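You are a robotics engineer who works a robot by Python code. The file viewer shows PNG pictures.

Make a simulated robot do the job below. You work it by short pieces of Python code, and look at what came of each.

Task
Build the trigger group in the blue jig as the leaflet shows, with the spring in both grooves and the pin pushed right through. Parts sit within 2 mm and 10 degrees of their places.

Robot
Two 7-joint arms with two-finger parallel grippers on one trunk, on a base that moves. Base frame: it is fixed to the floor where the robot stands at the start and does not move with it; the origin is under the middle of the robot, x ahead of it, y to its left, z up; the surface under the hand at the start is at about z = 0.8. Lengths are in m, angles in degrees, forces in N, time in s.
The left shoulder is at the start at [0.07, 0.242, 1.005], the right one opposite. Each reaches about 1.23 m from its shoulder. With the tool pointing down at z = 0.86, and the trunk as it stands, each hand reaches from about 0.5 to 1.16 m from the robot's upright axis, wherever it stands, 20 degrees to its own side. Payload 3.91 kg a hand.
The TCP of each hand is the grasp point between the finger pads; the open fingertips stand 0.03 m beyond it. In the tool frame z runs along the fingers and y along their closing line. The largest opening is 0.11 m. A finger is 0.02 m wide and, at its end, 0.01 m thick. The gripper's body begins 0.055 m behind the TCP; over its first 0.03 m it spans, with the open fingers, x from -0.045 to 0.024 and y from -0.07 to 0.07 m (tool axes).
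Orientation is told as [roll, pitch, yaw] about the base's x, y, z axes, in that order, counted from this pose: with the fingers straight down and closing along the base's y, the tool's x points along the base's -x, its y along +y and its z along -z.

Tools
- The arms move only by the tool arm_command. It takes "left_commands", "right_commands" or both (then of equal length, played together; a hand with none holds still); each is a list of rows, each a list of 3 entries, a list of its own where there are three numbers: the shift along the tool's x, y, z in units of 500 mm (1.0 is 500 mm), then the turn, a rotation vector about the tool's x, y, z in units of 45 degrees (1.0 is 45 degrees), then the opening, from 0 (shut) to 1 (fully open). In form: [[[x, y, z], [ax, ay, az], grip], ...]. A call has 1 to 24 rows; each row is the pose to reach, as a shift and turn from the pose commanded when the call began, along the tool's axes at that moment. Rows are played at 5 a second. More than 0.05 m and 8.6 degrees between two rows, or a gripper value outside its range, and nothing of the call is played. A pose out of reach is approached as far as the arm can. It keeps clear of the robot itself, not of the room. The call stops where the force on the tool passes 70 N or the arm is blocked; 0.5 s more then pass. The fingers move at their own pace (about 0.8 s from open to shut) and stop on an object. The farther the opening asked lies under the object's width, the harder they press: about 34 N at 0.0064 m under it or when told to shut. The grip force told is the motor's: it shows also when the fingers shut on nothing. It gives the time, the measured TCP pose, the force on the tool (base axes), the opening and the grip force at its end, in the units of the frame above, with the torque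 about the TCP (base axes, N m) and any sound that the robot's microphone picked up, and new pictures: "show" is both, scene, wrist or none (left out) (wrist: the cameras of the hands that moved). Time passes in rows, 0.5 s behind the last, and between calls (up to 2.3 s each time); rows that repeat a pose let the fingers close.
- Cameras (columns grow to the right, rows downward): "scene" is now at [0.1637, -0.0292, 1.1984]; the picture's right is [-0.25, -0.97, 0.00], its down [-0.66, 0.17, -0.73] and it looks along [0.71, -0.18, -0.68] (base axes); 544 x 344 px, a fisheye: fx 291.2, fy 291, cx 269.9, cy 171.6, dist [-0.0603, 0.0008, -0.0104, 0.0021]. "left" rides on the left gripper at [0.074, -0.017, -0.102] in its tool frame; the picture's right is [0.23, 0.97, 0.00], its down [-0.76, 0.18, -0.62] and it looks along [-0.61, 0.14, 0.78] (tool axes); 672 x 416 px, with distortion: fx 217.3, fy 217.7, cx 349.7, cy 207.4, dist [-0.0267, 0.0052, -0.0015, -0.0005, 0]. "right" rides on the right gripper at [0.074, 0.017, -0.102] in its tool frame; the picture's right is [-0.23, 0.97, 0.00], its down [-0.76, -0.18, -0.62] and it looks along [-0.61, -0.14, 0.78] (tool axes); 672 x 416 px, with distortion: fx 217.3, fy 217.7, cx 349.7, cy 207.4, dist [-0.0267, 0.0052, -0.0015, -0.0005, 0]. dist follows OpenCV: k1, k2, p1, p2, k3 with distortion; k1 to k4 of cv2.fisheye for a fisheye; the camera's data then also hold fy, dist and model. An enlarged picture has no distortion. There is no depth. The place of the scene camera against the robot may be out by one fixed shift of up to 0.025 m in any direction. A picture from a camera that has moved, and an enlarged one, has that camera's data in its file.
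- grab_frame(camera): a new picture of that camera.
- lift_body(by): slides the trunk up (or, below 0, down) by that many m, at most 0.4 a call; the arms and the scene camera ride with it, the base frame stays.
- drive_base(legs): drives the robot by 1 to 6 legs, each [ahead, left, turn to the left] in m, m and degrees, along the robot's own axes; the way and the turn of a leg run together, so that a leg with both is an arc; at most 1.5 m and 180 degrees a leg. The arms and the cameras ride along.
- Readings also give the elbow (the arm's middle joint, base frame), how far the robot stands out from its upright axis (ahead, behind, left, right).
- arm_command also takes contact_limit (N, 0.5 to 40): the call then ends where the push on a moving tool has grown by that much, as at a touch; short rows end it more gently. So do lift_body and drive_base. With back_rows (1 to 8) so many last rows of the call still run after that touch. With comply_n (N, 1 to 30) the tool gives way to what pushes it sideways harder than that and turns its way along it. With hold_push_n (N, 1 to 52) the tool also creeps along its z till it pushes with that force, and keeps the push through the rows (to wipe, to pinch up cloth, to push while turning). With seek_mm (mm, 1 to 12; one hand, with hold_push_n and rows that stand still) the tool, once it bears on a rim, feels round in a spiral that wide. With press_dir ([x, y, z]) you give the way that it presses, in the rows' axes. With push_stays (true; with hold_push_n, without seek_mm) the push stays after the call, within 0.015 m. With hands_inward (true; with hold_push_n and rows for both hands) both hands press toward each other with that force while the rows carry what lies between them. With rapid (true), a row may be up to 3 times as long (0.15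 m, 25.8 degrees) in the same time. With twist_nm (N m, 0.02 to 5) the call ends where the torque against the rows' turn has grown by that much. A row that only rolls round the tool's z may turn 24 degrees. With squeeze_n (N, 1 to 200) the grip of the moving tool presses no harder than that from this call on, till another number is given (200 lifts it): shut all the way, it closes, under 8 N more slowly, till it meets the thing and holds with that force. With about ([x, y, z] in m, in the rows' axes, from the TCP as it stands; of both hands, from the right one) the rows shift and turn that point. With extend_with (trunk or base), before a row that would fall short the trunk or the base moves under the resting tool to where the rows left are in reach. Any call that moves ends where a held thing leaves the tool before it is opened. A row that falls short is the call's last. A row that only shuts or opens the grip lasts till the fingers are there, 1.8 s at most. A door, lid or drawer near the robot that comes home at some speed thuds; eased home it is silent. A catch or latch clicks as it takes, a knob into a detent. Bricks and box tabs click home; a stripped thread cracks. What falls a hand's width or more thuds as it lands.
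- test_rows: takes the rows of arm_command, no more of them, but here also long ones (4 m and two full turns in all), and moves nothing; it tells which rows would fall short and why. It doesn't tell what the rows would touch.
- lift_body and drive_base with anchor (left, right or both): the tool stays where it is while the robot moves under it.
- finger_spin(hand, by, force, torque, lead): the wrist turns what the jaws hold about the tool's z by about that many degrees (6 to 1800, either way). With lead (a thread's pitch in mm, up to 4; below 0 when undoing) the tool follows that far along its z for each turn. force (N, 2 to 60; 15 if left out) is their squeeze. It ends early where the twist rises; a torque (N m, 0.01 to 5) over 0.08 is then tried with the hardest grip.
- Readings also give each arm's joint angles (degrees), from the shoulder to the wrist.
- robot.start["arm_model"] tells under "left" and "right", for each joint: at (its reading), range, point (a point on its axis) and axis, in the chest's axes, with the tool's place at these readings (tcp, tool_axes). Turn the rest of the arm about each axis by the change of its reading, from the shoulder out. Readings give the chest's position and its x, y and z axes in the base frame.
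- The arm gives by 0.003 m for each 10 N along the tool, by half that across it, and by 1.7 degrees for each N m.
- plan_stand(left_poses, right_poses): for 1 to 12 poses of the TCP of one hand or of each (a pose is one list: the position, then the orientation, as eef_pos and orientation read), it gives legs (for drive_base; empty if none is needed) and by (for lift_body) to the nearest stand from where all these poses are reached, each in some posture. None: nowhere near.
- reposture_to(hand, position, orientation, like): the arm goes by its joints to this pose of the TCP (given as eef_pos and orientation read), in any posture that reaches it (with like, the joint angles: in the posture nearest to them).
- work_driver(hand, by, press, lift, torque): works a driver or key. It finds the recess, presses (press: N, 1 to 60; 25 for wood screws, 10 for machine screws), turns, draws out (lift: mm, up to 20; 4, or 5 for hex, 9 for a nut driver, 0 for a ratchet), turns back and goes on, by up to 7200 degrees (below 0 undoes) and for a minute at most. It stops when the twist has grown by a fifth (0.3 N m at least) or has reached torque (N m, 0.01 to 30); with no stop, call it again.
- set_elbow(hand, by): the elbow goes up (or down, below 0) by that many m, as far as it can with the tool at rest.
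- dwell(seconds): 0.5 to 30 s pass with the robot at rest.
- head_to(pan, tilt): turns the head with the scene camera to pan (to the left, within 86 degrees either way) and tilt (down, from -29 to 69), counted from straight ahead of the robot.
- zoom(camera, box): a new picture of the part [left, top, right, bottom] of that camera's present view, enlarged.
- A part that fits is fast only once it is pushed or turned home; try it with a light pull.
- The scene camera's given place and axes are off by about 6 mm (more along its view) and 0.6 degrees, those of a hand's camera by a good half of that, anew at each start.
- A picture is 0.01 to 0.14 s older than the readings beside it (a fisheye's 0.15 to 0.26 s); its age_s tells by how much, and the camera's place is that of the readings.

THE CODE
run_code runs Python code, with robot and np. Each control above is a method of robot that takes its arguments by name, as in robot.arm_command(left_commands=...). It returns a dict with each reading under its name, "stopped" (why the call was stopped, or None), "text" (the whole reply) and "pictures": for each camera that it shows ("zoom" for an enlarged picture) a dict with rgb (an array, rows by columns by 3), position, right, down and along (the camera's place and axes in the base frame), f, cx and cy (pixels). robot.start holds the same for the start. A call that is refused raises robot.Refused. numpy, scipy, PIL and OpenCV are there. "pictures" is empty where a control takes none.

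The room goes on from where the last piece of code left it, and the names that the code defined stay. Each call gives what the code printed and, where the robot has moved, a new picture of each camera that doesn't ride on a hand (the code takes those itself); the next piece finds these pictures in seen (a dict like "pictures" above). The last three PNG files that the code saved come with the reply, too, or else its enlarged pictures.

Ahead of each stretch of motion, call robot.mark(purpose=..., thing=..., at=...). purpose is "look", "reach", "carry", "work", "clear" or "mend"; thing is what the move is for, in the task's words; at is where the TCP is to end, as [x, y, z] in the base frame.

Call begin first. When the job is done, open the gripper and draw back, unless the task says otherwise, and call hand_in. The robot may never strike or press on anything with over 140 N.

Request:
begin()

```text
The code runs in /workdir/runs/start0.
time: 0.0
left_eef_pos: [0.9159, 0.1088, 1.0659]
left_orientation: [0.0, 0.0, 0.1]
left_contact_force: [0.2, -0.3, -0.8]
left_ft_torque: [0.01, -0.02, 0.0]
left_gripper_width: 0.1101
left_grip_force: 0.1
left_joint angles: [93.3, 23.3, -65.1, 72.4, 84.4, -115.5, 48.5]
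left_elbow: [0.5789, 0.4238, 1.0496]
right_eef_pos: [0.6171, -0.4074, 1.1018]
right_orientation: [0.1, 0.0, 0.0]
right_contact_force: [0.0, 1.1, -0.1]
right_ft_torque: [0.02, 0.02, 0.01]
right_gripper_width: 0.11
right_grip_force: 0.0
right_joint angles: [-12.4, 127.9, 25.3, 113.6, 127.1, -83.0, 34.1]
right_elbow: [0.178, -0.6592, 1.3329]
trunk travel left (down, up): [-0.45, 0.49]
robot x, y, heading: [-0.0037, -0.0015, -0.2]
stands out: [0.983, 0.27, 0.522, 0.763]
chest position: [0.0104, -0.0012, 1.0048]
chest axes: [[1.0, 0.0, -0.0092], [0.0, 1.0, 0.0022], [0.0092, -0.0022, 1.0]]
head pan, tilt: [-14.5, 42.5]
at 0 s; pictures: scene
```

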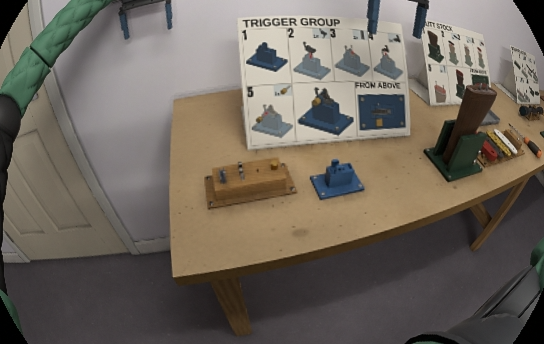

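```python
from PIL import Image
import os
def save(p,name):
    Image.fromarray(p['rgb']).save(name)
print(robot.start.keys())
r=robot.zoom(camera='scene',box=[235,10,420,150]); print(r['text']); save(r['pictures']['zoom'],'z1.png')
print({k:(v if k!='rgb' else v.shape) for k,v in r['pictures']['zoom'].items()})
r=robot.zoom(camera='scene',box=[200,145,300,215]); save(r['pictures']['zoom'],'z2.png')
r=robot.zoom(camera='scene',box=[295,145,380,205]); save(r['pictures']['zoom'],'z3.png')
print(robot.start['arm_model'])
```

```text
dict_keys(['stopped', 'text', 'time', 'left_eef_pos', 'left_orientation', 'left_contact_force', 'left_ft_torque', 'left_gripper_width', 'left_grip_force', 'left_joint angles', 'left_elbow', 'right_eef_pos', 'right_orientation', 'right_contact_force', 'right_ft_torque', 'right_gripper_width', 'right_grip_force', 'right_joint angles', 'right_elbow', 'trunk travel left (down, up)', 'robot x, y, heading', 'stands out', 'chest position', 'chest axes', 'head pan, tilt', 'pictures', 'arm_model'])
2.27 times; it has an f, cx and cy of its own
{'position': array([ 0.1637, -0.0292,  1.1984]), 'right': array([-2.509e-01, -9.680e-01,  2.000e-04]), 'down': array([-0.6607,  0.1711, -0.7309]), 'along': array([ 0.7075, -0.1835, -0.6825]), 'f': 660.8, 'cx': 91.2, 'cy': 540.2, 'age_s': 0.226, 'rgb': (544, 544, 3)}
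{'left': {'at': [93.32, 23.27, -65.15, 72.39, 84.38, -115.49, 48.48], 'range': [[-66.0, 170.0], [-23.0, 147.0], [-147.0, 147.0], [2.0, 144.0], [-164.0, 164.0], [-115.0, 115.0], [-172.0, 172.0]], 'point': [[0.0607, 0.1581, 0.001], [0.0607, 0.2447, 0.0008], [0.2094, 0.3088, 0.0106], [0.5687, 0.4274, 0.0502], [0.6919, 0.3431, 0.1181], [0.8926, 0.1143, 0.2684], [0.8935, 0.1141, 0.2134]], 'axis': [[0.0, -1.0, 0.0022], [-0.0671, 0.0022, 0.9977], [-0.9166, -0.3951, -0.0608], [0.2265, -0.388, -0.8934], [-0.5913, 0.6741, -0.4427], [-0.748, -0.6636, -0.0112], [-0.0175, 0.0029, 0.9998]], 'slides': [False, False, False, False, False, False, False], 'tcp': [0.8959, 0.1137, 0.0784], 'tool_axes': [[-0.9998, -0.0009, -0.0175], [-0.0009, 1.0, -0.0029], [0.0175, -0.0029, -0.9998]]}, 'right': {'at': [-12.38, 127.86, 25.32, 113.61, 127.11, -82.99, 34.14], 'range': [[-66.0, 170.0], [-23.0, 147.0], [-147.0, 147.0], [2.0, 144.0], [-164.0, 164.0], [-115.0, 115.0], [-172.0, 172.0]], 'point': [[0.0607, -0.1537, 0.0016], [0.0607, -0.2403, 0.0018], [0.0812, -0.3682, 0.0996], [0.1643, -0.6568, 0.333], [0.3143, -0.5908, 0.3382], [0.5939, -0.4019, 0.3011], [0.5949, -0.4021, 0.2461]], 'axis': [[0.0, -1.0, 0.0022], [-0.9787, 0.0005, 0.2054], [0.126, -0.7882, 0.6024], [-0.272, 0.5565, 0.7851], [0.8236, 0.5565, -0.1092], [0.561, -0.8277, 0.0125], [0.0177, -0.0031, -0.9998]], 'slides': [False, False, False, False, False, False, False], 'tcp': [0.5973, -0.4025, 0.1111], 'tool_axes': [[-0.9998, 0.0002, -0.0177], [0.0002, 1.0, -0.0031], [0.0177, -0.0031, -0.9998]]}}
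at 0 s; pictures: z1.png, z2.png, z3.png
```

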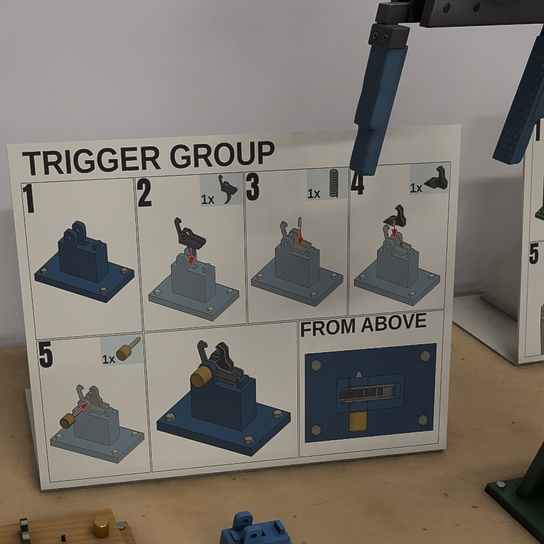

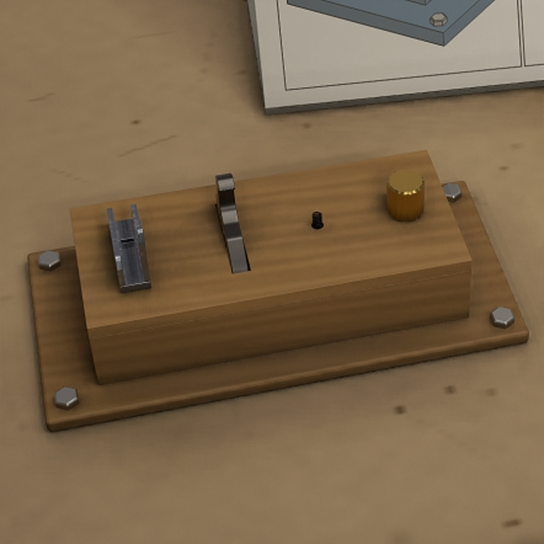

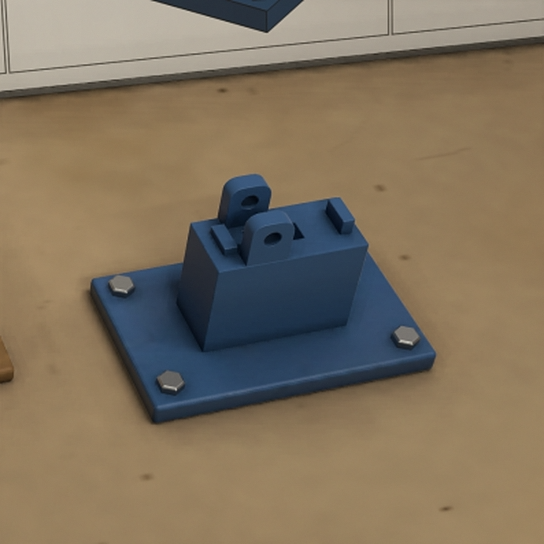

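```python
r=robot.zoom(camera='scene',box=[285,28,345,88]); save(r['pictures']['zoom'],'z1.png');print(r['text'])
r=robot.zoom(camera='scene',box=[325,28,375,82]); save(r['pictures']['zoom'],'z2.png');print(r['text'])
r=robot.zoom(camera='scene',box=[360,28,412,85]); save(r['pictures']['zoom'],'z3.png');print(r['text'])
```

```text
6.97 times; it has an f, cx and cy of its own
6.97 times; it has an f, cx and cy of its own
6.26 times; it has an f, cx and cy of its own
at 0 s; pictures: z1.png, z2.png, z3.png
```

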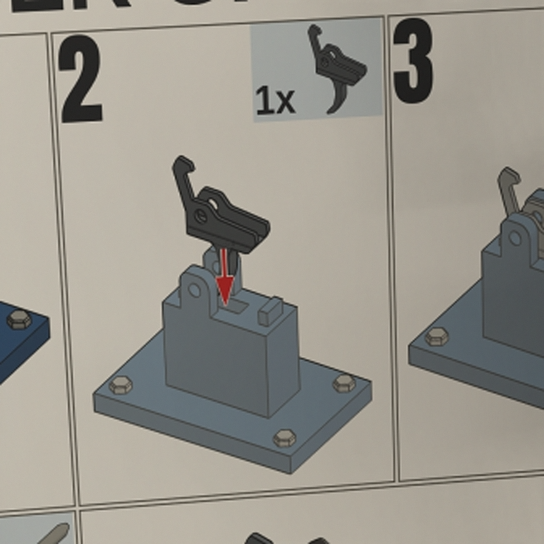

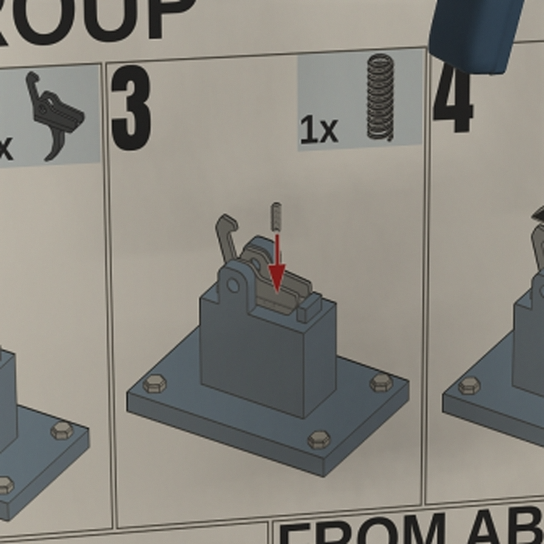

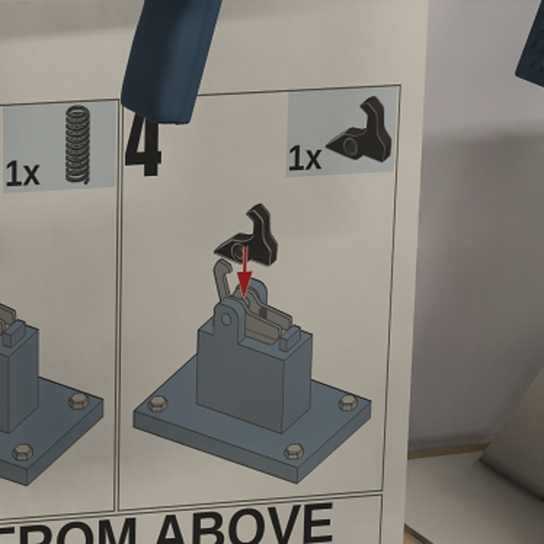

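```python
r=robot.zoom(camera='scene',box=[244,84,302,144]); save(r['pictures']['zoom'],'z1.png');print(r['text'])
r=robot.zoom(camera='scene',box=[295,80,357,142]); save(r['pictures']['zoom'],'z2.png');print(r['text'])
r=robot.zoom(camera='scene',box=[352,80,412,140]); save(r['pictures']['zoom'],'z3.png');print(r['text'])
```

```text
6.97 times; it has an f, cx and cy of its own
6.97 times; it has an f, cx and cy of its own
6.81 times; it has an f, cx and cy of its own
at 0 s; pictures: z1.png, z2.png, z3.png
```

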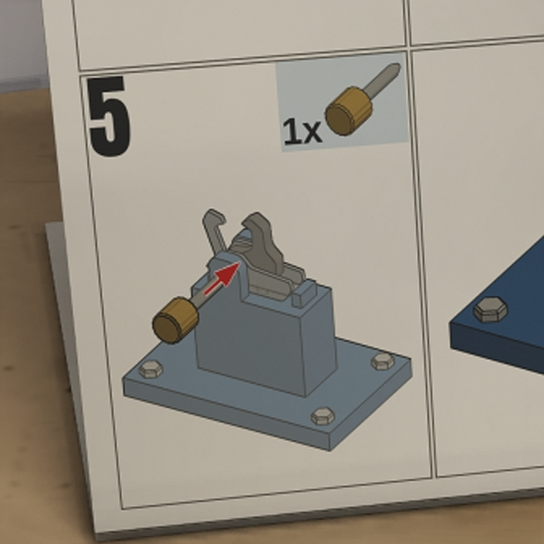

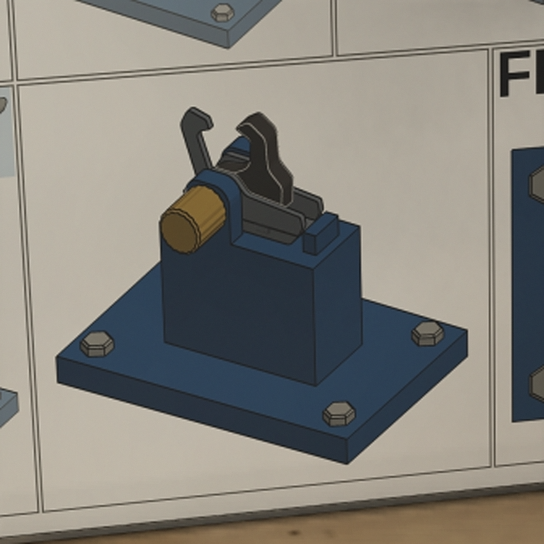

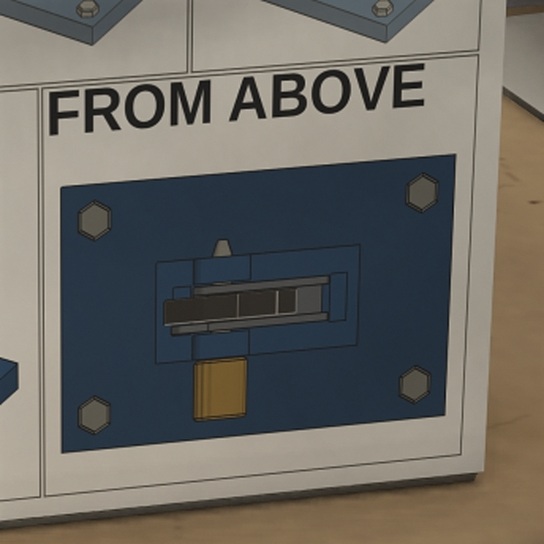

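```python
Z={}
r=robot.zoom(camera='scene',box=[212,155,256,190]); save(r['pictures']['zoom'],'z1.png');print(r['text']);Z['a']=r['pictures']['zoom']
r=robot.zoom(camera='scene',box=[248,150,292,185]); save(r['pictures']['zoom'],'z2.png');print(r['text']);Z['b']=r['pictures']['zoom']
r=robot.zoom(camera='scene',box=[318,152,362,190]); save(r['pictures']['zoom'],'z3.png');print(r['text']);Z['c']=r['pictures']['zoom']
for k in Z: print({a:b for a,b in Z[k].items() if a!='rgb'})
```

```text
6.97 times; it has an f, cx and cy of its own
6.97 times; it has an f, cx and cy of its own
6.97 times; it has an f, cx and cy of its own
{'position': array([ 0.1637, -0.0292,  1.1984]), 'right': array([-2.509e-01, -9.680e-01,  2.000e-04]), 'down': array([-0.6607,  0.1711, -0.7309]), 'along': array([ 0.7075, -0.1835, -0.6825]), 'f': 2029.4, 'cx': 525.8, 'cy': 265.5, 'age_s': 0.226}
{'position': array([ 0.1637, -0.0292,  1.1984]), 'right': array([-2.509e-01, -9.680e-01,  2.000e-04]), 'down': array([-0.6607,  0.1711, -0.7309]), 'along': array([ 0.7075, -0.1835, -0.6825]), 'f': 2029.4, 'cx': 271.3, 'cy': 300.9, 'age_s': 0.226}
{'position': array([ 0.1637, -0.0292,  1.1984]), 'right': array([-2.509e-01, -9.680e-01,  2.000e-04]), 'down': array([-0.6607,  0.1711, -0.7309]), 'along': array([ 0.7075, -0.1835, -0.6825]), 'f': 2029.4, 'cx': -232.4, 'cy': 276.2, 'age_s': 0.226}
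at 0 s; pictures: z1.png, z2.png, z3.png
```

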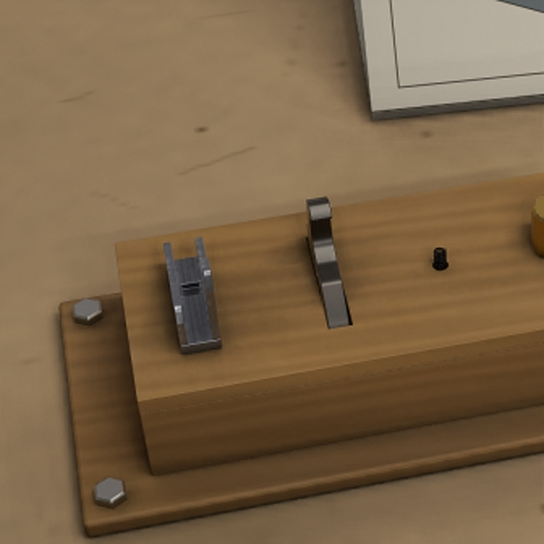

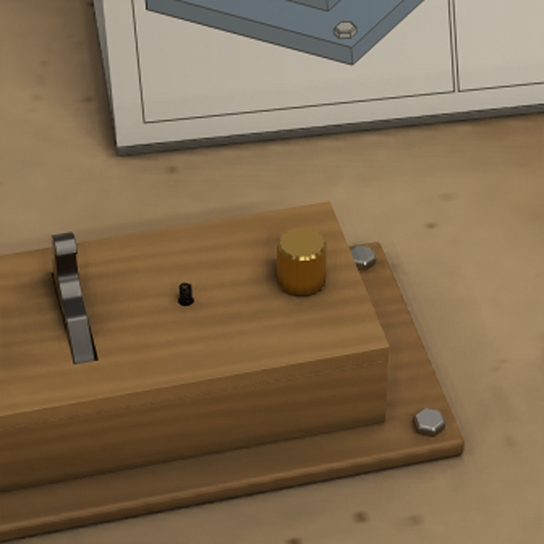

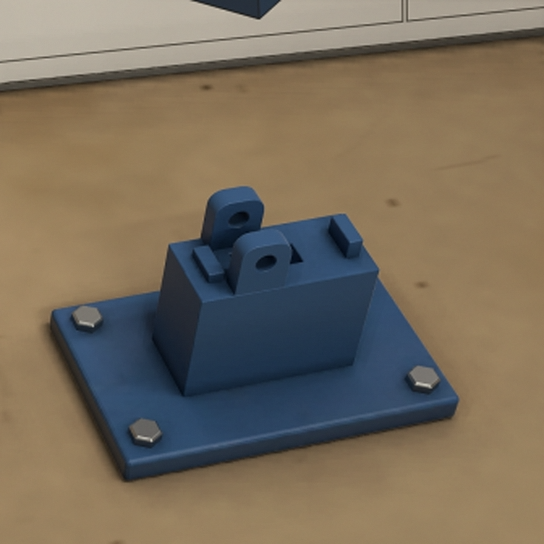

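```python
import numpy as np, cv2
np.set_printoptions(precision=4,suppress=True)
def ray(p,u,v):
    d=np.array(p['right'])*(u-p['cx'])/p['f']+np.array(p['down'])*(v-p['cy'])/p['f']+np.array(p['along'])
    return np.array(p['position']),d/np.linalg.norm(d)
def onz(p,u,v,z):
    o,d=ray(p,u,v); return o+d*(z-o[2])/d[2]
def proj(p,X):
    d=np.array(X)-np.array(p['position'])
    w=d@np.array(p['along'])
    return np.array([p['cx']+p['f']*(d@np.array(p['right']))/w,p['cy']+p['f']*(d@np.array(p['down']))/w])
def height(p,ub,vb,zb,ut,vt):
    B=onz(p,ub,vb,zb); o,d=ray(p,ut,vt)
    t=((B-o)[:2]@d[:2])/(d[:2]@d[:2]); return B,o+t*d
c=Z['c']
print('jig base corner',height(c,127,481,0.8,126,463), height(c,455,417,0.8,458,399))
for uv in [(51,311),(126,463),(458,399)]: print(onz(c,*uv,0.808))
print('block',height(c,185,395,0.808,202,303),height(c,354,363,0.808,378,269))
for uv in [(169,244),(202,303),(378,269),(345,213)]: print(onz(c,*uv,0.848))
a=Z['a'];b=Z['b']
print('holder',height(a,152,474,0.806,139,402),height(b,385,421,0.806,388,348))
for uv in [(116,242),(139,402)]: print(onz(a,*uv,0.83))
for uv in [(331,202),(388,348)]: print(onz(b,*uv,0.83))
print('spring',onz(b,186,301,0.83),'pin',onz(b,301,280,0.83))
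print('trig',onz(a,200,349,0.83),onz(a,185,260,0.83),'disc',onz(a,340,326,0.83),onz(a,318,236,0.83))
for h in ['left','right']:
    r=robot.grab_frame(camera=h); save(r['pictures'][h],h+'.png'); print({a:b for a,b in r['pictures'][h].items() if a!='rgb'})
```

```text
jig base corner (array([ 0.4779, -0.2071,  0.8   ]), array([ 0.4784, -0.2062,  0.8067])) (array([ 0.4771, -0.3006,  0.8   ]), array([ 0.4776, -0.3001,  0.8066]))
[ 0.5351 -0.2066  0.808 ]
[ 0.4774 -0.2056  0.808 ]
[ 0.4765 -0.2991  0.808 ]
block (array([ 0.4959, -0.2298,  0.808 ]), array([ 0.4962, -0.2294,  0.8417])) (array([ 0.4956, -0.2786,  0.808 ]), array([ 0.4959, -0.2781,  0.8423]))
[ 0.5128 -0.2265  0.848 ]
[ 0.4903 -0.2259  0.848 ]
[ 0.4907 -0.2742  0.848 ]
[ 0.5125 -0.2758  0.848 ]
holder (array([ 0.5189, -0.0228,  0.806 ]), array([ 0.5189, -0.023 ,  0.8328])) (array([ 0.5175, -0.1523,  0.806 ]), array([ 0.5176, -0.152 ,  0.8332]))
[ 0.5822 -0.0237  0.83  ]
[ 0.5216 -0.0229  0.83  ]
[ 0.5808 -0.1547  0.83  ]
[ 0.5207 -0.1531  0.83  ]
spring [ 0.5512 -0.1063  0.83  ] pin [ 0.5516 -0.138   0.83  ]
trig [ 0.5362 -0.0401  0.83  ] [ 0.5705 -0.0408  0.83  ] disc [ 0.5355 -0.0762  0.83  ] [ 0.571  -0.0768  0.83  ]
{'position': array([0.8427, 0.0923, 1.1673]), 'right': array([-0.2257,  0.9742,  0.0017]), 'down': array([0.7611, 0.1752, 0.6245]), 'along': array([ 0.6081,  0.1423, -0.781 ]), 'f': 217.3, 'cx': 349.7, 'cy': 207.4, 'fy': 217.7, 'dist': array([-0.0267,  0.0052, -0.0015, -0.0005,  0.    ]), 'model': 'radial', 'age_s': 0.112}
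{'position': array([ 0.5433, -0.3903,  1.2042]), 'right': array([0.2272, 0.9738, 0.0016]), 'down': array([ 0.7615, -0.1787,  0.6231]), 'along': array([ 0.607 , -0.1404, -0.7823]), 'f': 217.3, 'cx': 349.7, 'cy': 207.4, 'fy': 217.7, 'dist': array([-0.0267,  0.0052, -0.0015, -0.0005,  0.    ]), 'model': 'radial', 'age_s': 0.123}
at 0 s; pictures: left.png, right.png
```

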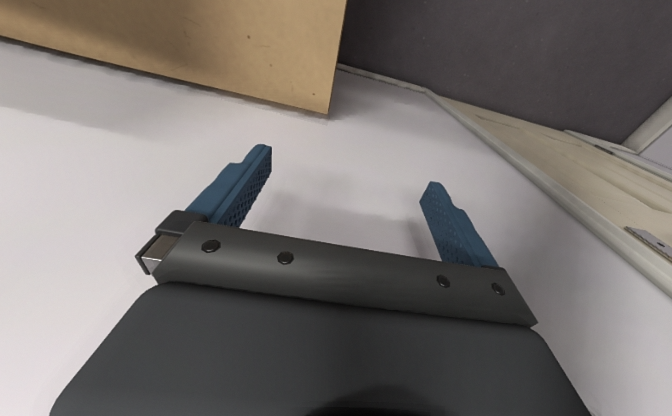

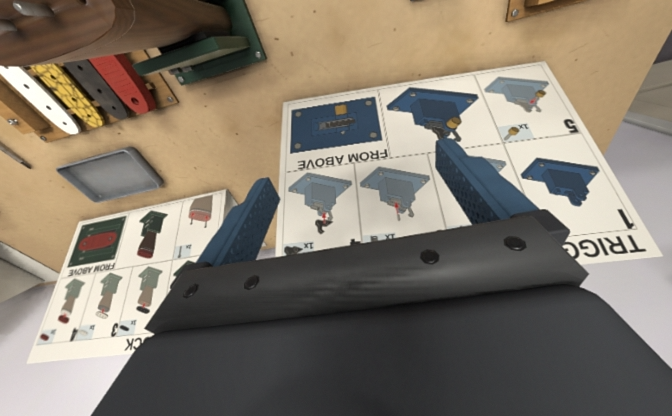

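```python
r=robot.zoom(camera='right',box=[280,85,390,175]); save(r['pictures']['zoom'],'z1.png');print(r['text']);Z['ra']=r['pictures']['zoom']
r=robot.zoom(camera='right',box=[480,0,590,90]); save(r['pictures']['zoom'],'z2.png');print(r['text']);Z['rb']=r['pictures']['zoom']
r=robot.zoom(camera='right',box=[280,160,390,250]); save(r['pictures']['zoom'],'z3.png');print(r['text']);Z['rc']=r['pictures']['zoom']
```

```text
4.59 times; it has an f, cx and cy of its own
4.41 times; it has an f, cx and cy of its own
4.62 times; it has an f, cx and cy of its own
at 0 s; pictures: z1.png, z2.png, z3.png
```

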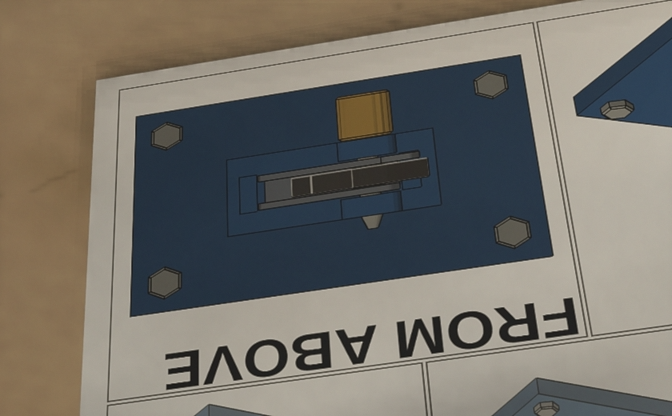

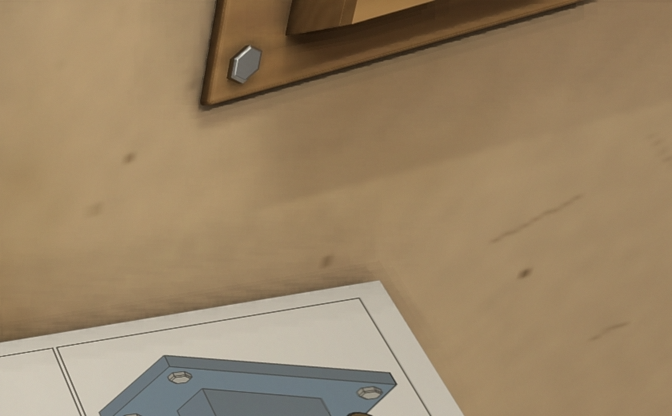

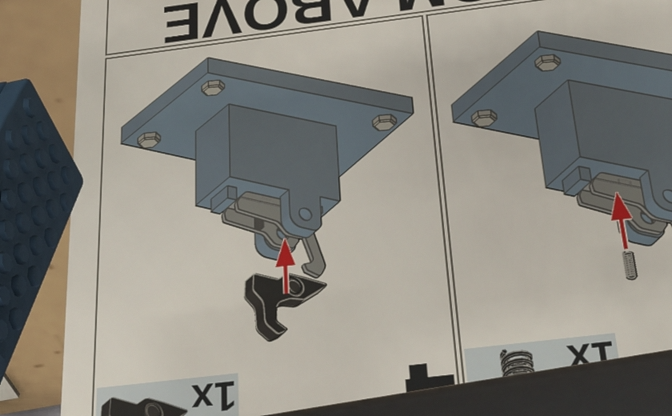

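```python
def tri(obs):
    A=np.zeros((3,3));bb=np.zeros(3);R=[]
    for p,u,v in obs:
        o,d=ray(p,u,v);M=np.eye(3)-np.outer(d,d);A+=M;bb+=M@o;R.append((o,M))
    X=np.linalg.solve(A,bb)
    return X,[round(float(np.linalg.norm(M@(X-o))*1000),2) for o,M in R]
print('leaflet corner',tri([(Z['b'],117,148),(Z['rb'],380,281)]))
print('spot',tri([(Z['a'],201,129),(Z['rb'],525,273)]))
print('bolt',tri([(Z['b'],362,256),(Z['rb'],246,65)]))
print('spot',tri([(Z['b'],431,225),(Z['rb'],129,158)]))
print('spot',tri([(Z['b'],172,170),(Z['rb'],327,261)]))
r=robot.zoom(camera='scene',box=[352,80,412,140]);Z['top']=r['pictures']['zoom']
src=np.float32([(61,187),(456,154),(445,415),(62,452)])
for nm,(W,H) in {'t':(1200,800)}.items():
    M=cv2.getPerspectiveTransform(src,np.float32([(0,0),(W,0),(W,H),(0,H)]))
    im=cv2.warpPerspective(Z['top']['rgb'],M,(W,H),flags=cv2.INTER_CUBIC)
    im=(255*(im/255.)**0.6).astype(np.uint8)
    Image.fromarray(im).save('z1.png')
r=robot.zoom(camera='scene',box=[304,88,338,122]);Z['fin']=r['pictures']['zoom']
def big(p,box,s,name,g=0.7):
    im=p['rgb'][box[1]:box[3],box[0]:box[2]]
    im=cv2.resize(im,None,fx=s,fy=s,interpolation=cv2.INTER_CUBIC)
    im=(255*(im/255.)**g).astype(np.uint8)
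    Image.fromarray(im).save(name)
big(Z['fin'],[140,90,420,370],3,'z2.png')
big(Z['a'],[140,180,400,370],4,'z3.png')
```

```text
leaflet corner (array([ 0.6387, -0.1049,  0.8136]), [0.89, 0.89])
spot (array([ 0.6485, -0.0544,  0.8096]), [1.11, 1.11])
bolt (array([ 0.5703, -0.1627,  0.8154]), [1.85, 1.85])
spot (array([ 0.5865, -0.189 ,  0.8075]), [2.14, 2.14])
spot (array([ 0.6299, -0.1202,  0.8085]), [1.32, 1.32])
at 0 s; pictures: z1.png, z2.png, z3.png
```

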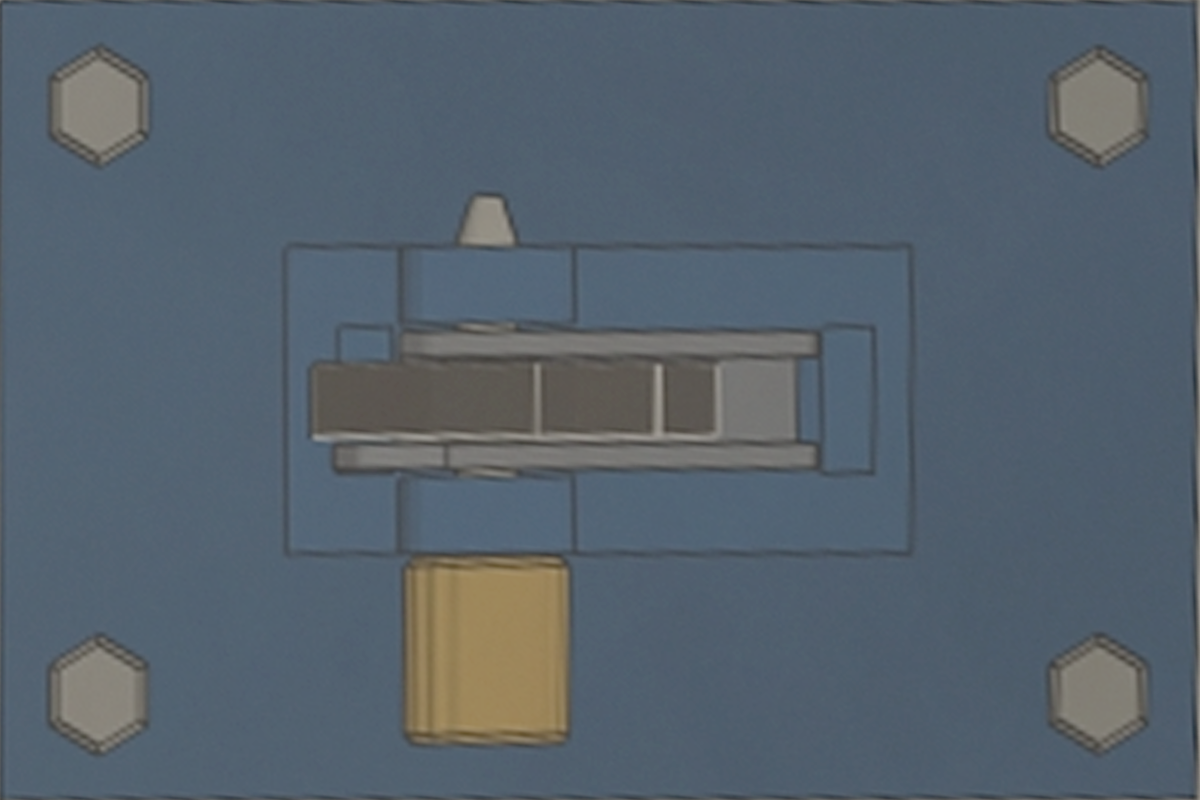

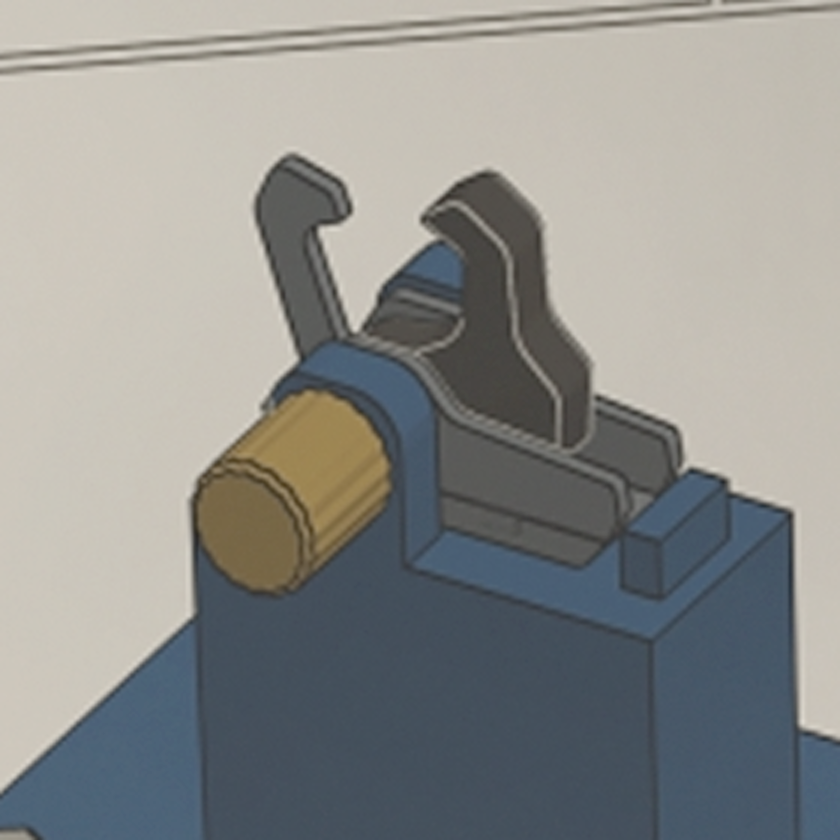

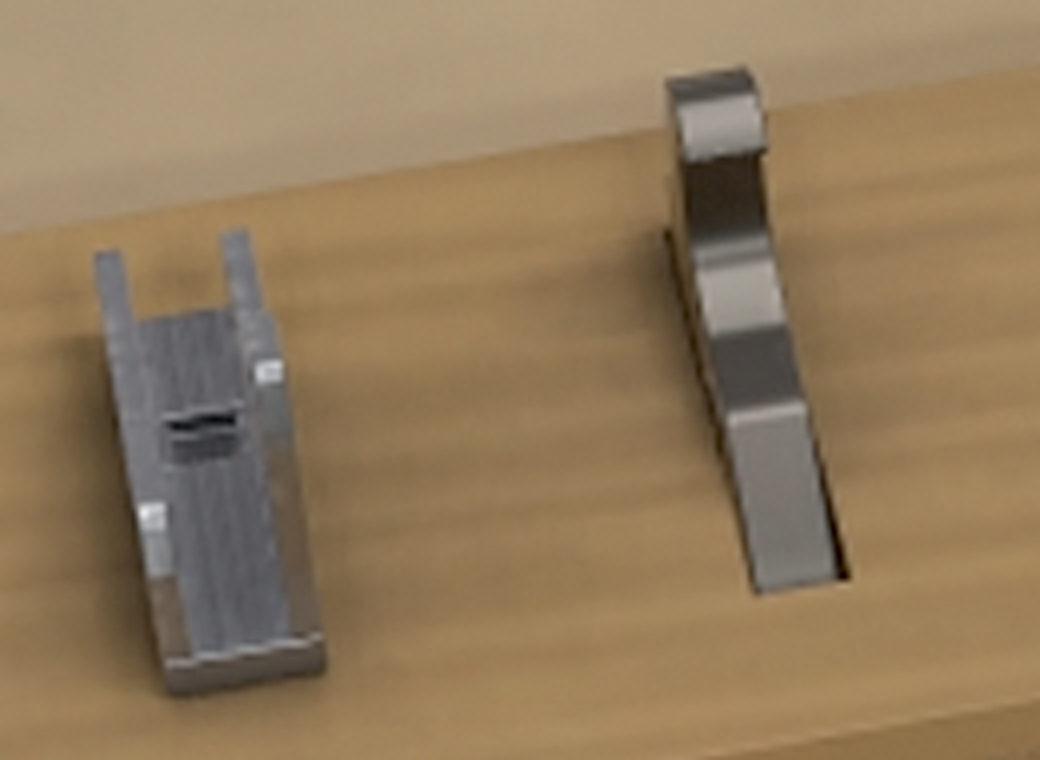

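```python
from scipy.spatial.transform import Rotation as Rot
from scipy.optimize import least_squares
R0=np.diag([-1.,1,-1])
def o2R(o): return Rot.from_euler('xyz',o,degrees=True).as_matrix()@R0
def R2o(R): return Rot.from_matrix(R@R0.T).as_euler('xyz',degrees=True)
AM=robot.start['arm_model']
def fk(h,q,chest=np.array([0.0104,-0.0012,1.0048]),CA=np.array([[1.0,0.0,-0.0092],[0.0,1.0,0.0022],[0.0092,-0.0022,1.0]]).T,pts=False):
    m=AM[h];R=np.eye(3);t=np.zeros(3);P=[]
    for i in range(7):
        a=np.array(m['axis'][i]);a=a/np.linalg.norm(a);p=np.array(m['point'][i])
        P.append(chest+CA@(R@p+t))
        Ri=Rot.from_rotvec(a*np.radians(q[i]-m['at'][i])).as_matrix()
        t=R@(p-Ri@p)+t;R=R@Ri
    X=chest+CA@(R@np.array(m['tcp'])+t);RR=CA@R@np.array(m['tool_axes']).T
    return (X,RR,P) if pts else (X,RR)
def ik(h,X,R,q0,chest=np.array([0.0104,-0.0012,1.0048]),w=1e-4,wl=0.0):
    rg=np.array(AM[h]['range'],float)
    def f(q):
        x,r=fk(h,q,chest)
        mar=np.maximum(0,20-np.minimum(q-rg[:,0],rg[:,1]-q))
        return np.r_[(x-X)*10,Rot.from_matrix(r@R.T).as_rotvec()*2,w*(q-q0),wl*mar]
    s=least_squares(f,np.clip(q0,rg[:,0]+.1,rg[:,1]-.1),bounds=(rg[:,0],rg[:,1]))
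    return s.x,np.linalg.norm(s.fun[:6]),np.minimum(s.x-rg[:,0],rg[:,1]-s.x).min()
print(fk('right',AM['right']['at']),fk('left',AM['left']['at']))
A_=[[0.56,-0.04,0.87,0,0,0],[0.55,-0.105,0.87,0,0,0],[0.50,-0.26,0.875,0,0,-90],[0.50,-0.26,0.93,0,0,-90]]
B45=[[0.53,-0.138,0.865,0,-45,0],[0.45,-0.245,0.87,0,45,180]]
B70=[[0.54,-0.138,0.87,0,-20,0],[0.44,-0.245,0.86,0,70,180]]
for nm,kw in {'R parts':dict(right_poses=A_),'L parts':dict(left_poses=A_),'R parts L pin70':dict(right_poses=A_,left_poses=B70),'L parts R pin70':dict(left_poses=A_,right_poses=B70),'R parts L pin45':dict(right_poses=A_,left_poses=B45),'L parts R pin45':dict(left_poses=A_,right_poses=B45)}.items():
    try: print(nm,robot.plan_stand(**kw)['text'])
    except Exception as e: print(nm,e)
sc=robot.start['pictures']['scene']
def fish(p,u,v):
    K=np.array([[p['f'],0,p['cx']],[0,p['fy'],p['cy']],[0,0,1]]);x=cv2.fisheye.undistortPoints(np.array([[[u,v]]],float),K,np.array(p['dist'])[:4])[0,0]
    return p['cx']+p['f']*x[0],p['cy']+p['f']*x[1]
for uv in [(174,277),(330,248),(174,99)]: print('table',onz(sc,*fish(sc,*uv),0.805))
print('leaflet top',tri([(sc,*fish(sc,237,17)),(robot.grab_frame(camera='right')['pictures']['right'],648,256)]))
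for uv in [(425,153),(447,181),(483,170)]: print('stock base',onz(sc,*fish(sc,*uv),0.81))
print('stock top',height(sc,*fish(sc,452,165),0.81,*fish(sc,482,88)))
```

```text
(array([ 0.6087, -0.4039,  1.1095]), array([[-1.    ,  0.0002,  0.0085],
       [ 0.0002,  1.    , -0.0009],
       [-0.0085, -0.0009, -1.    ]])) (array([0.907 , 0.1123, 1.0752]), array([[-1.    , -0.0009,  0.0083],
       [-0.0009,  1.    , -0.0007],
       [-0.0083, -0.0007, -1.    ]]))
R parts legs: []
by: 0.0
L parts legs: []
by: 0.0
R parts L pin70 legs: []
by: 0.0
L parts R pin70 legs: []
by: 0.3
R parts L pin45 legs: []
by: 0.0
L parts R pin45 legs: [[-0.15, 0.0, 0.0]]
by: 0.0
table [0.3789 0.0669 0.805 ]
table [ 0.3738 -0.1831  0.805 ]
table [0.9503 0.0621 0.805 ]
leaflet top (array([ 0.7968, -0.121 ,  1.06  ]), [4.65, 4.65])
stock base [ 0.5363 -0.5108  0.81  ]
stock base [ 0.4382 -0.5065  0.81  ]
stock base [ 0.4356 -0.6622  0.81  ]
stock top (array([ 0.479 , -0.5635,  0.81  ]), array([ 0.4798, -0.5631,  1.0238]))
at 0 s; pictures: scene
```

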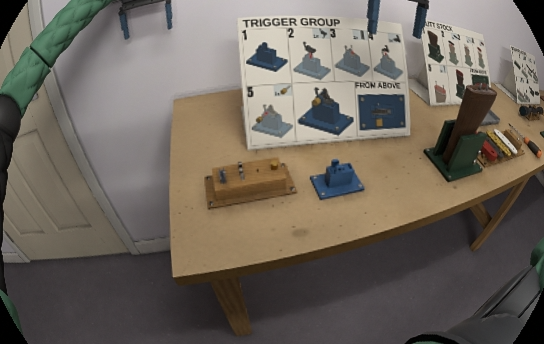

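```python
from scipy.spatial.transform import Slerp
def path_ik(h,poses,q=None,chest=np.array([0.0104,-0.0012,1.0048]),n=6):
    q=np.array(AM[h]['at']) if q is None else q
    X,R=fk(h,q,chest)
    for p in poses:
        X1=np.array(p[:3]);R1=o2R(p[3:]);sl=Slerp([0,1],Rot.from_matrix([R,R1]))
        we=0;wm=999
        for t in np.linspace(0,1,n+1)[1:]:
            q,e,m=ik(h,X+(X1-X)*t,sl(t).as_matrix(),q,chest,wl=1e-4);we=max(we,e);wm=min(wm,m)
        X,R=X1,R1
        P=fk(h,q,chest,pts=True)[2]
        print(h,p,np.round(q),'err %.3f mar %.0f'%(we,wm),'elbow',P[3].round(2),'wrist',P[5].round(2))
    return q
path_ik('right',A_)
path_ik('left',[[0.54,-0.138,0.87,0,-20,0],[0.5,-0.138,0.95,0,-20,90],[0.44,-0.245,0.86,0,70,180]])
path_ik('left',[[0.54,-0.138,0.87,0,-20,0],[0.5,-0.138,0.95,0,-20,-90],[0.44,-0.245,0.86,0,70,180]])
path_ik('left',[[0.54,-0.138,0.87,0,-45,-90],[0.44,-0.245,0.86,0,45,180]])
path_ik('left',[[0.54,-0.138,0.87,0,45,0],[0.44,-0.245,0.86,0,-45,0]])
path_ik('left',[[0.54,-0.138,0.87,0,45,90],[0.44,-0.245,0.86,0,-45,0]])
```

```text
right [0.56, -0.04, 0.87, 0, 0, 0] [-61. 147.  65. 127. 106. -70.  86.] err 0.000 mar 0 elbow [ 0.49 -0.51  1.22] wrist [ 0.56 -0.04  1.06]
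right [0.55, -0.105, 0.87, 0, 0, 0] [-54. 141.  58. 131. 106. -67.  81.] err 0.000 mar 1 elbow [ 0.44 -0.56  1.25] wrist [ 0.55 -0.11  1.06]
right [0.5, -0.26, 0.875, 0, 0, -90] [-40. 122.  42. 139. 104. -70. 158.] err 0.000 mar 5 elbow [ 0.29 -0.69  1.23] wrist [ 0.5  -0.26  1.07]
right [0.5, -0.26, 0.93, 0, 0, -90] [-33. 123.  42. 138. 112. -73. 155.] err 0.000 mar 5 elbow [ 0.27 -0.68  1.25] wrist [ 0.5  -0.26  1.12]
left [0.54, -0.138, 0.87, 0, -20, 0] [ 92.  15. -87. 124.  75. -99. 107.] err 0.000 mar 5 elbow [0.6  0.35 1.03] wrist [ 0.48 -0.14  1.05]
left [0.5, -0.138, 0.95, 0, -20, 90] [ 143.   -2. -122.  114.  137.  -70.  172.] err 0.000 mar 0 elbow [0.41 0.19 1.43] wrist [ 0.5  -0.2   1.13]
left [0.44, -0.245, 0.86, 0, 70, 180] [ 29. -13. -74. 127. 131. 115.  42.] err 1.774 mar 0 elbow [0.33 0.09 0.55] wrist [ 0.26 -0.25  0.92]
left [0.54, -0.138, 0.87, 0, -20, 0] [ 92.  15. -87. 124.  75. -99. 107.] err 0.000 mar 5 elbow [0.6  0.35 1.03] wrist [ 0.48 -0.14  1.05]
left [0.5, -0.138, 0.95, 0, -20, -90] [ 90.  21. -75. 125.  94. -83.  14.] err 0.000 mar 17 elbow [0.59 0.41 1.01] wrist [ 0.5  -0.07  1.13]
left [0.44, -0.245, 0.86, 0, 70, 180] [ 125.  -20. -113.  127.   59. -102.  -30.] err 0.000 mar 3 elbow [0.48 0.03 1.28] wrist [ 0.26 -0.25  0.93]
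left [0.54, -0.138, 0.87, 0, -45, -90] [ 66.  27. -65. 127.  77. -68.   3.] err 0.000 mar 9 elbow [0.53 0.46 0.82] wrist [ 0.54 -0.    1.  ]
left [0.44, -0.245, 0.86, 0, 45, 180] [ 108.   -7. -100.  126.   64. -101.  -47.] err 0.000 mar 14 elbow [0.58 0.14 1.16] wrist [ 0.31 -0.25  0.99]
left [0.54, -0.138, 0.87, 0, 45, 0] [ 86.  16. -86. 102. 132. -95.  89.] err 0.000 mar 0 elbow [0.6  0.36 0.98] wrist [ 0.67 -0.14  1.  ]
left [0.44, -0.245, 0.86, 0, -45, 0] [ 111.   -8. -102.  126.   66.  -97.  135.] err 0.000 mar 15 elbow [0.57 0.13 1.19] wrist [ 0.31 -0.25  0.99]
left [0.54, -0.138, 0.87, 0, 45, 90] [  40.    7.  -38.  127.   64. -100.  172.] err 0.000 mar 0 elbow [0.44 0.29 0.61] wrist [ 0.54 -0.    1.  ]
left [0.44, -0.245, 0.86, 0, -45, 0] [ 101.   -6.  -97.  126.   60. -107.  129.] err 0.000 mar 6 elbow [0.6  0.15 1.1 ] wrist [ 0.31 -0.25  0.99]
at 0 s; pictures: none, as the robot has not moved
```

```python
r=robot.zoom(camera='scene',box=[362,0,430,48]);Z['rf']=r['pictures']['zoom'];big(Z['rf'],[0,0,544,544],2,'z1.png')
r=robot.zoom(camera='left',box=[205,135,295,225]);Z['lf1']=r['pictures']['zoom'];big(Z['lf1'],[100,0,572,416],2,'z2.png')
r=robot.zoom(camera='left',box=[400,170,490,260]);Z['lf2']=r['pictures']['zoom'];big(Z['lf2'],[100,0,572,416],2,'z3.png')
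```

```text
at 0 s; pictures: z1.png, z2.png, z3.png
```

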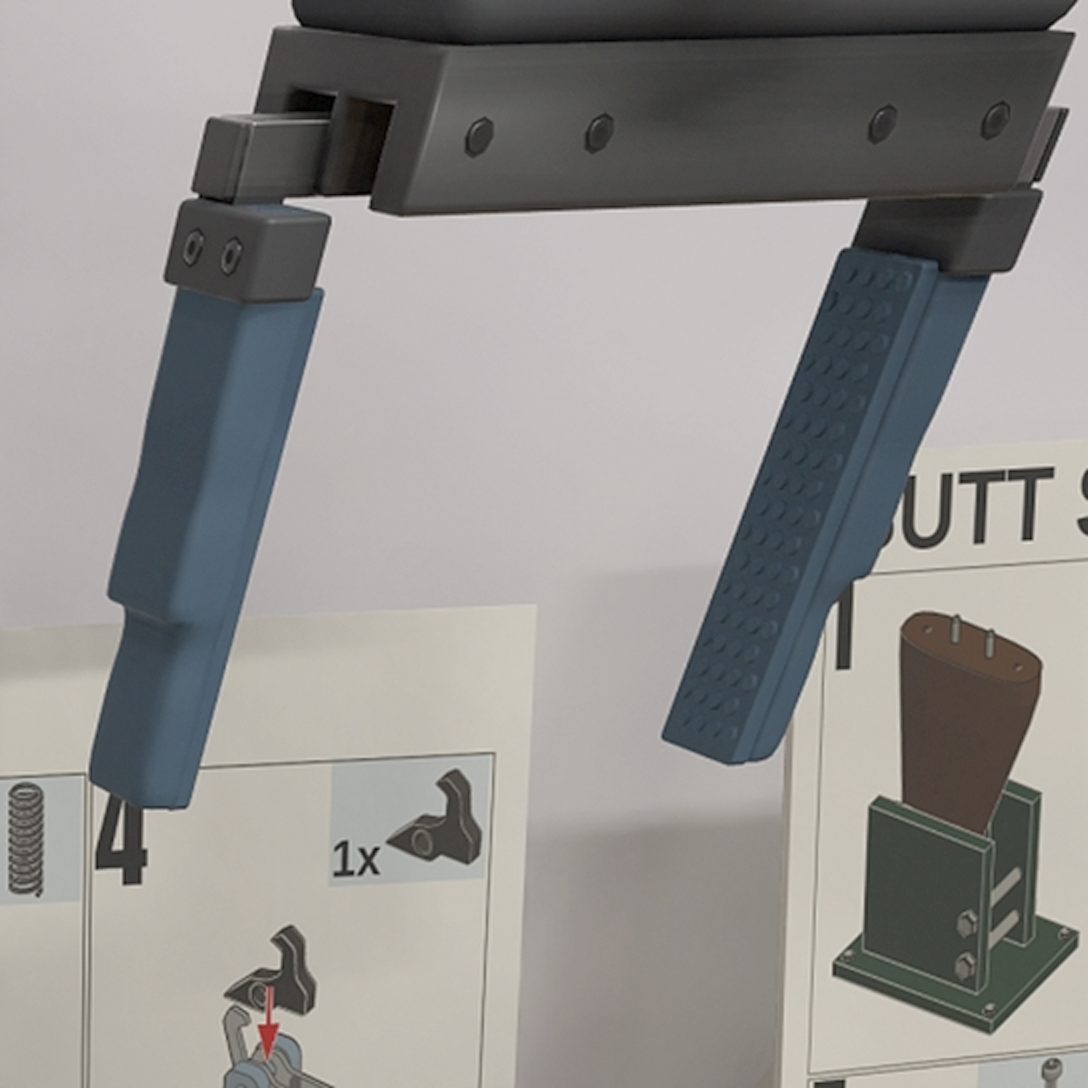

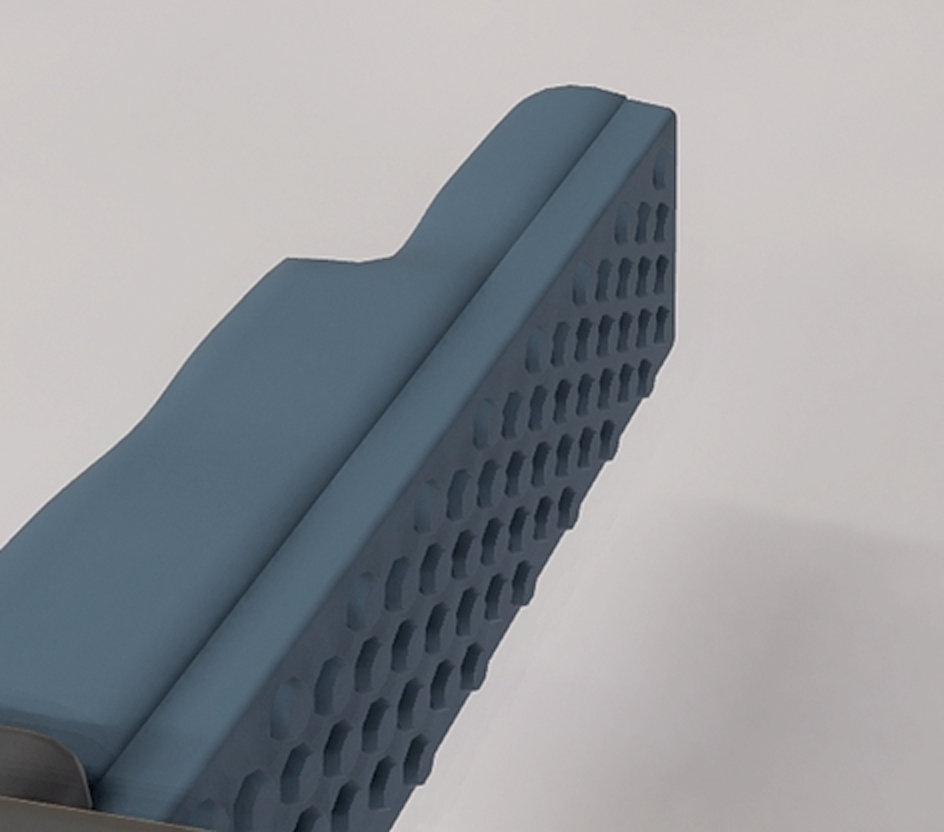

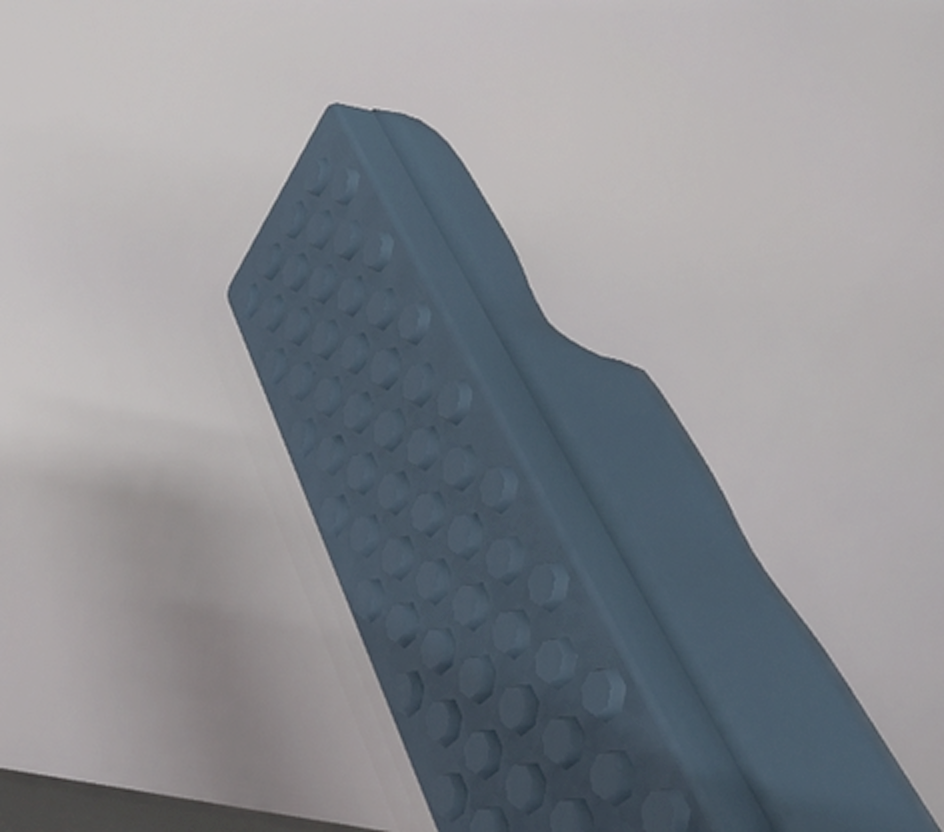

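```python
st=robot.start
def toolpt(st,h,p): return np.array(st[h+'_eef_pos'])+o2R(st[h+'_orientation'])@np.array(p)
for nm,sy,obs in [('lf1',-1,[(677,110),(675,343)]),('lf2',1,[(333,101),(226,294)])]:
    for sx,ob in zip([1,-1],obs):
        X=toolpt(st,'left',[sx*0.01,sy*0.055,0.03]);ob=np.array(ob)/2+[100,0]
        o,d=ray(Z[nm],*ob);R=o2R(st['left_orientation']);ot=R.T@(o-st['left_eef_pos']);dt=R.T@d
        print(nm,proj(Z[nm],X),ob,Z[nm]['f'],ot+dt*(0.03-ot[2])/dt[2])
for sy,obs in [(1,[(188,808)]),(-1,[(738,766),(661,741)])]:
    for sx,ob in zip([1,-1],obs):
        X=toolpt(st,'right',[sx*0.01,sy*0.055,0.03]);print(proj(Z['rf'],X),np.array(ob)/2,Z['rf']['f'])
r=robot.zoom(camera='right',box=[215,165,305,255]);Z['rf1']=r['pictures']['zoom'];big(Z['rf1'],[100,0,572,416],2,'z2.png')
r=robot.zoom(camera='right',box=[410,125,500,215]);Z['rf2']=r['pictures']['zoom'];big(Z['rf2'],[100,0,572,416],2,'z3.png')
```

```text
lf1 [414.7254  36.047 ] [438.5  55. ] 994.9 [ 0.008  -0.0518  0.03  ]
lf1 [415.9885 163.0895] [437.5 171.5] 994.9 [-0.0107 -0.0519  0.03  ]
lf2 [258.0811  30.2816] [266.5  50.5] 994.0 [0.007  0.0579 0.03  ]
lf2 [203.7939 133.4883] [213. 147.] 994.0 [-0.0123  0.0577  0.03  ]
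[107.8556 397.6915] [ 94. 404.] 1323.0
[376.9645 377.3697] [369. 383.] 1323.0
[339.1762 363.6596] [330.5 370.5] 1323.0
at 0 s; pictures: z2.png, z3.png
```

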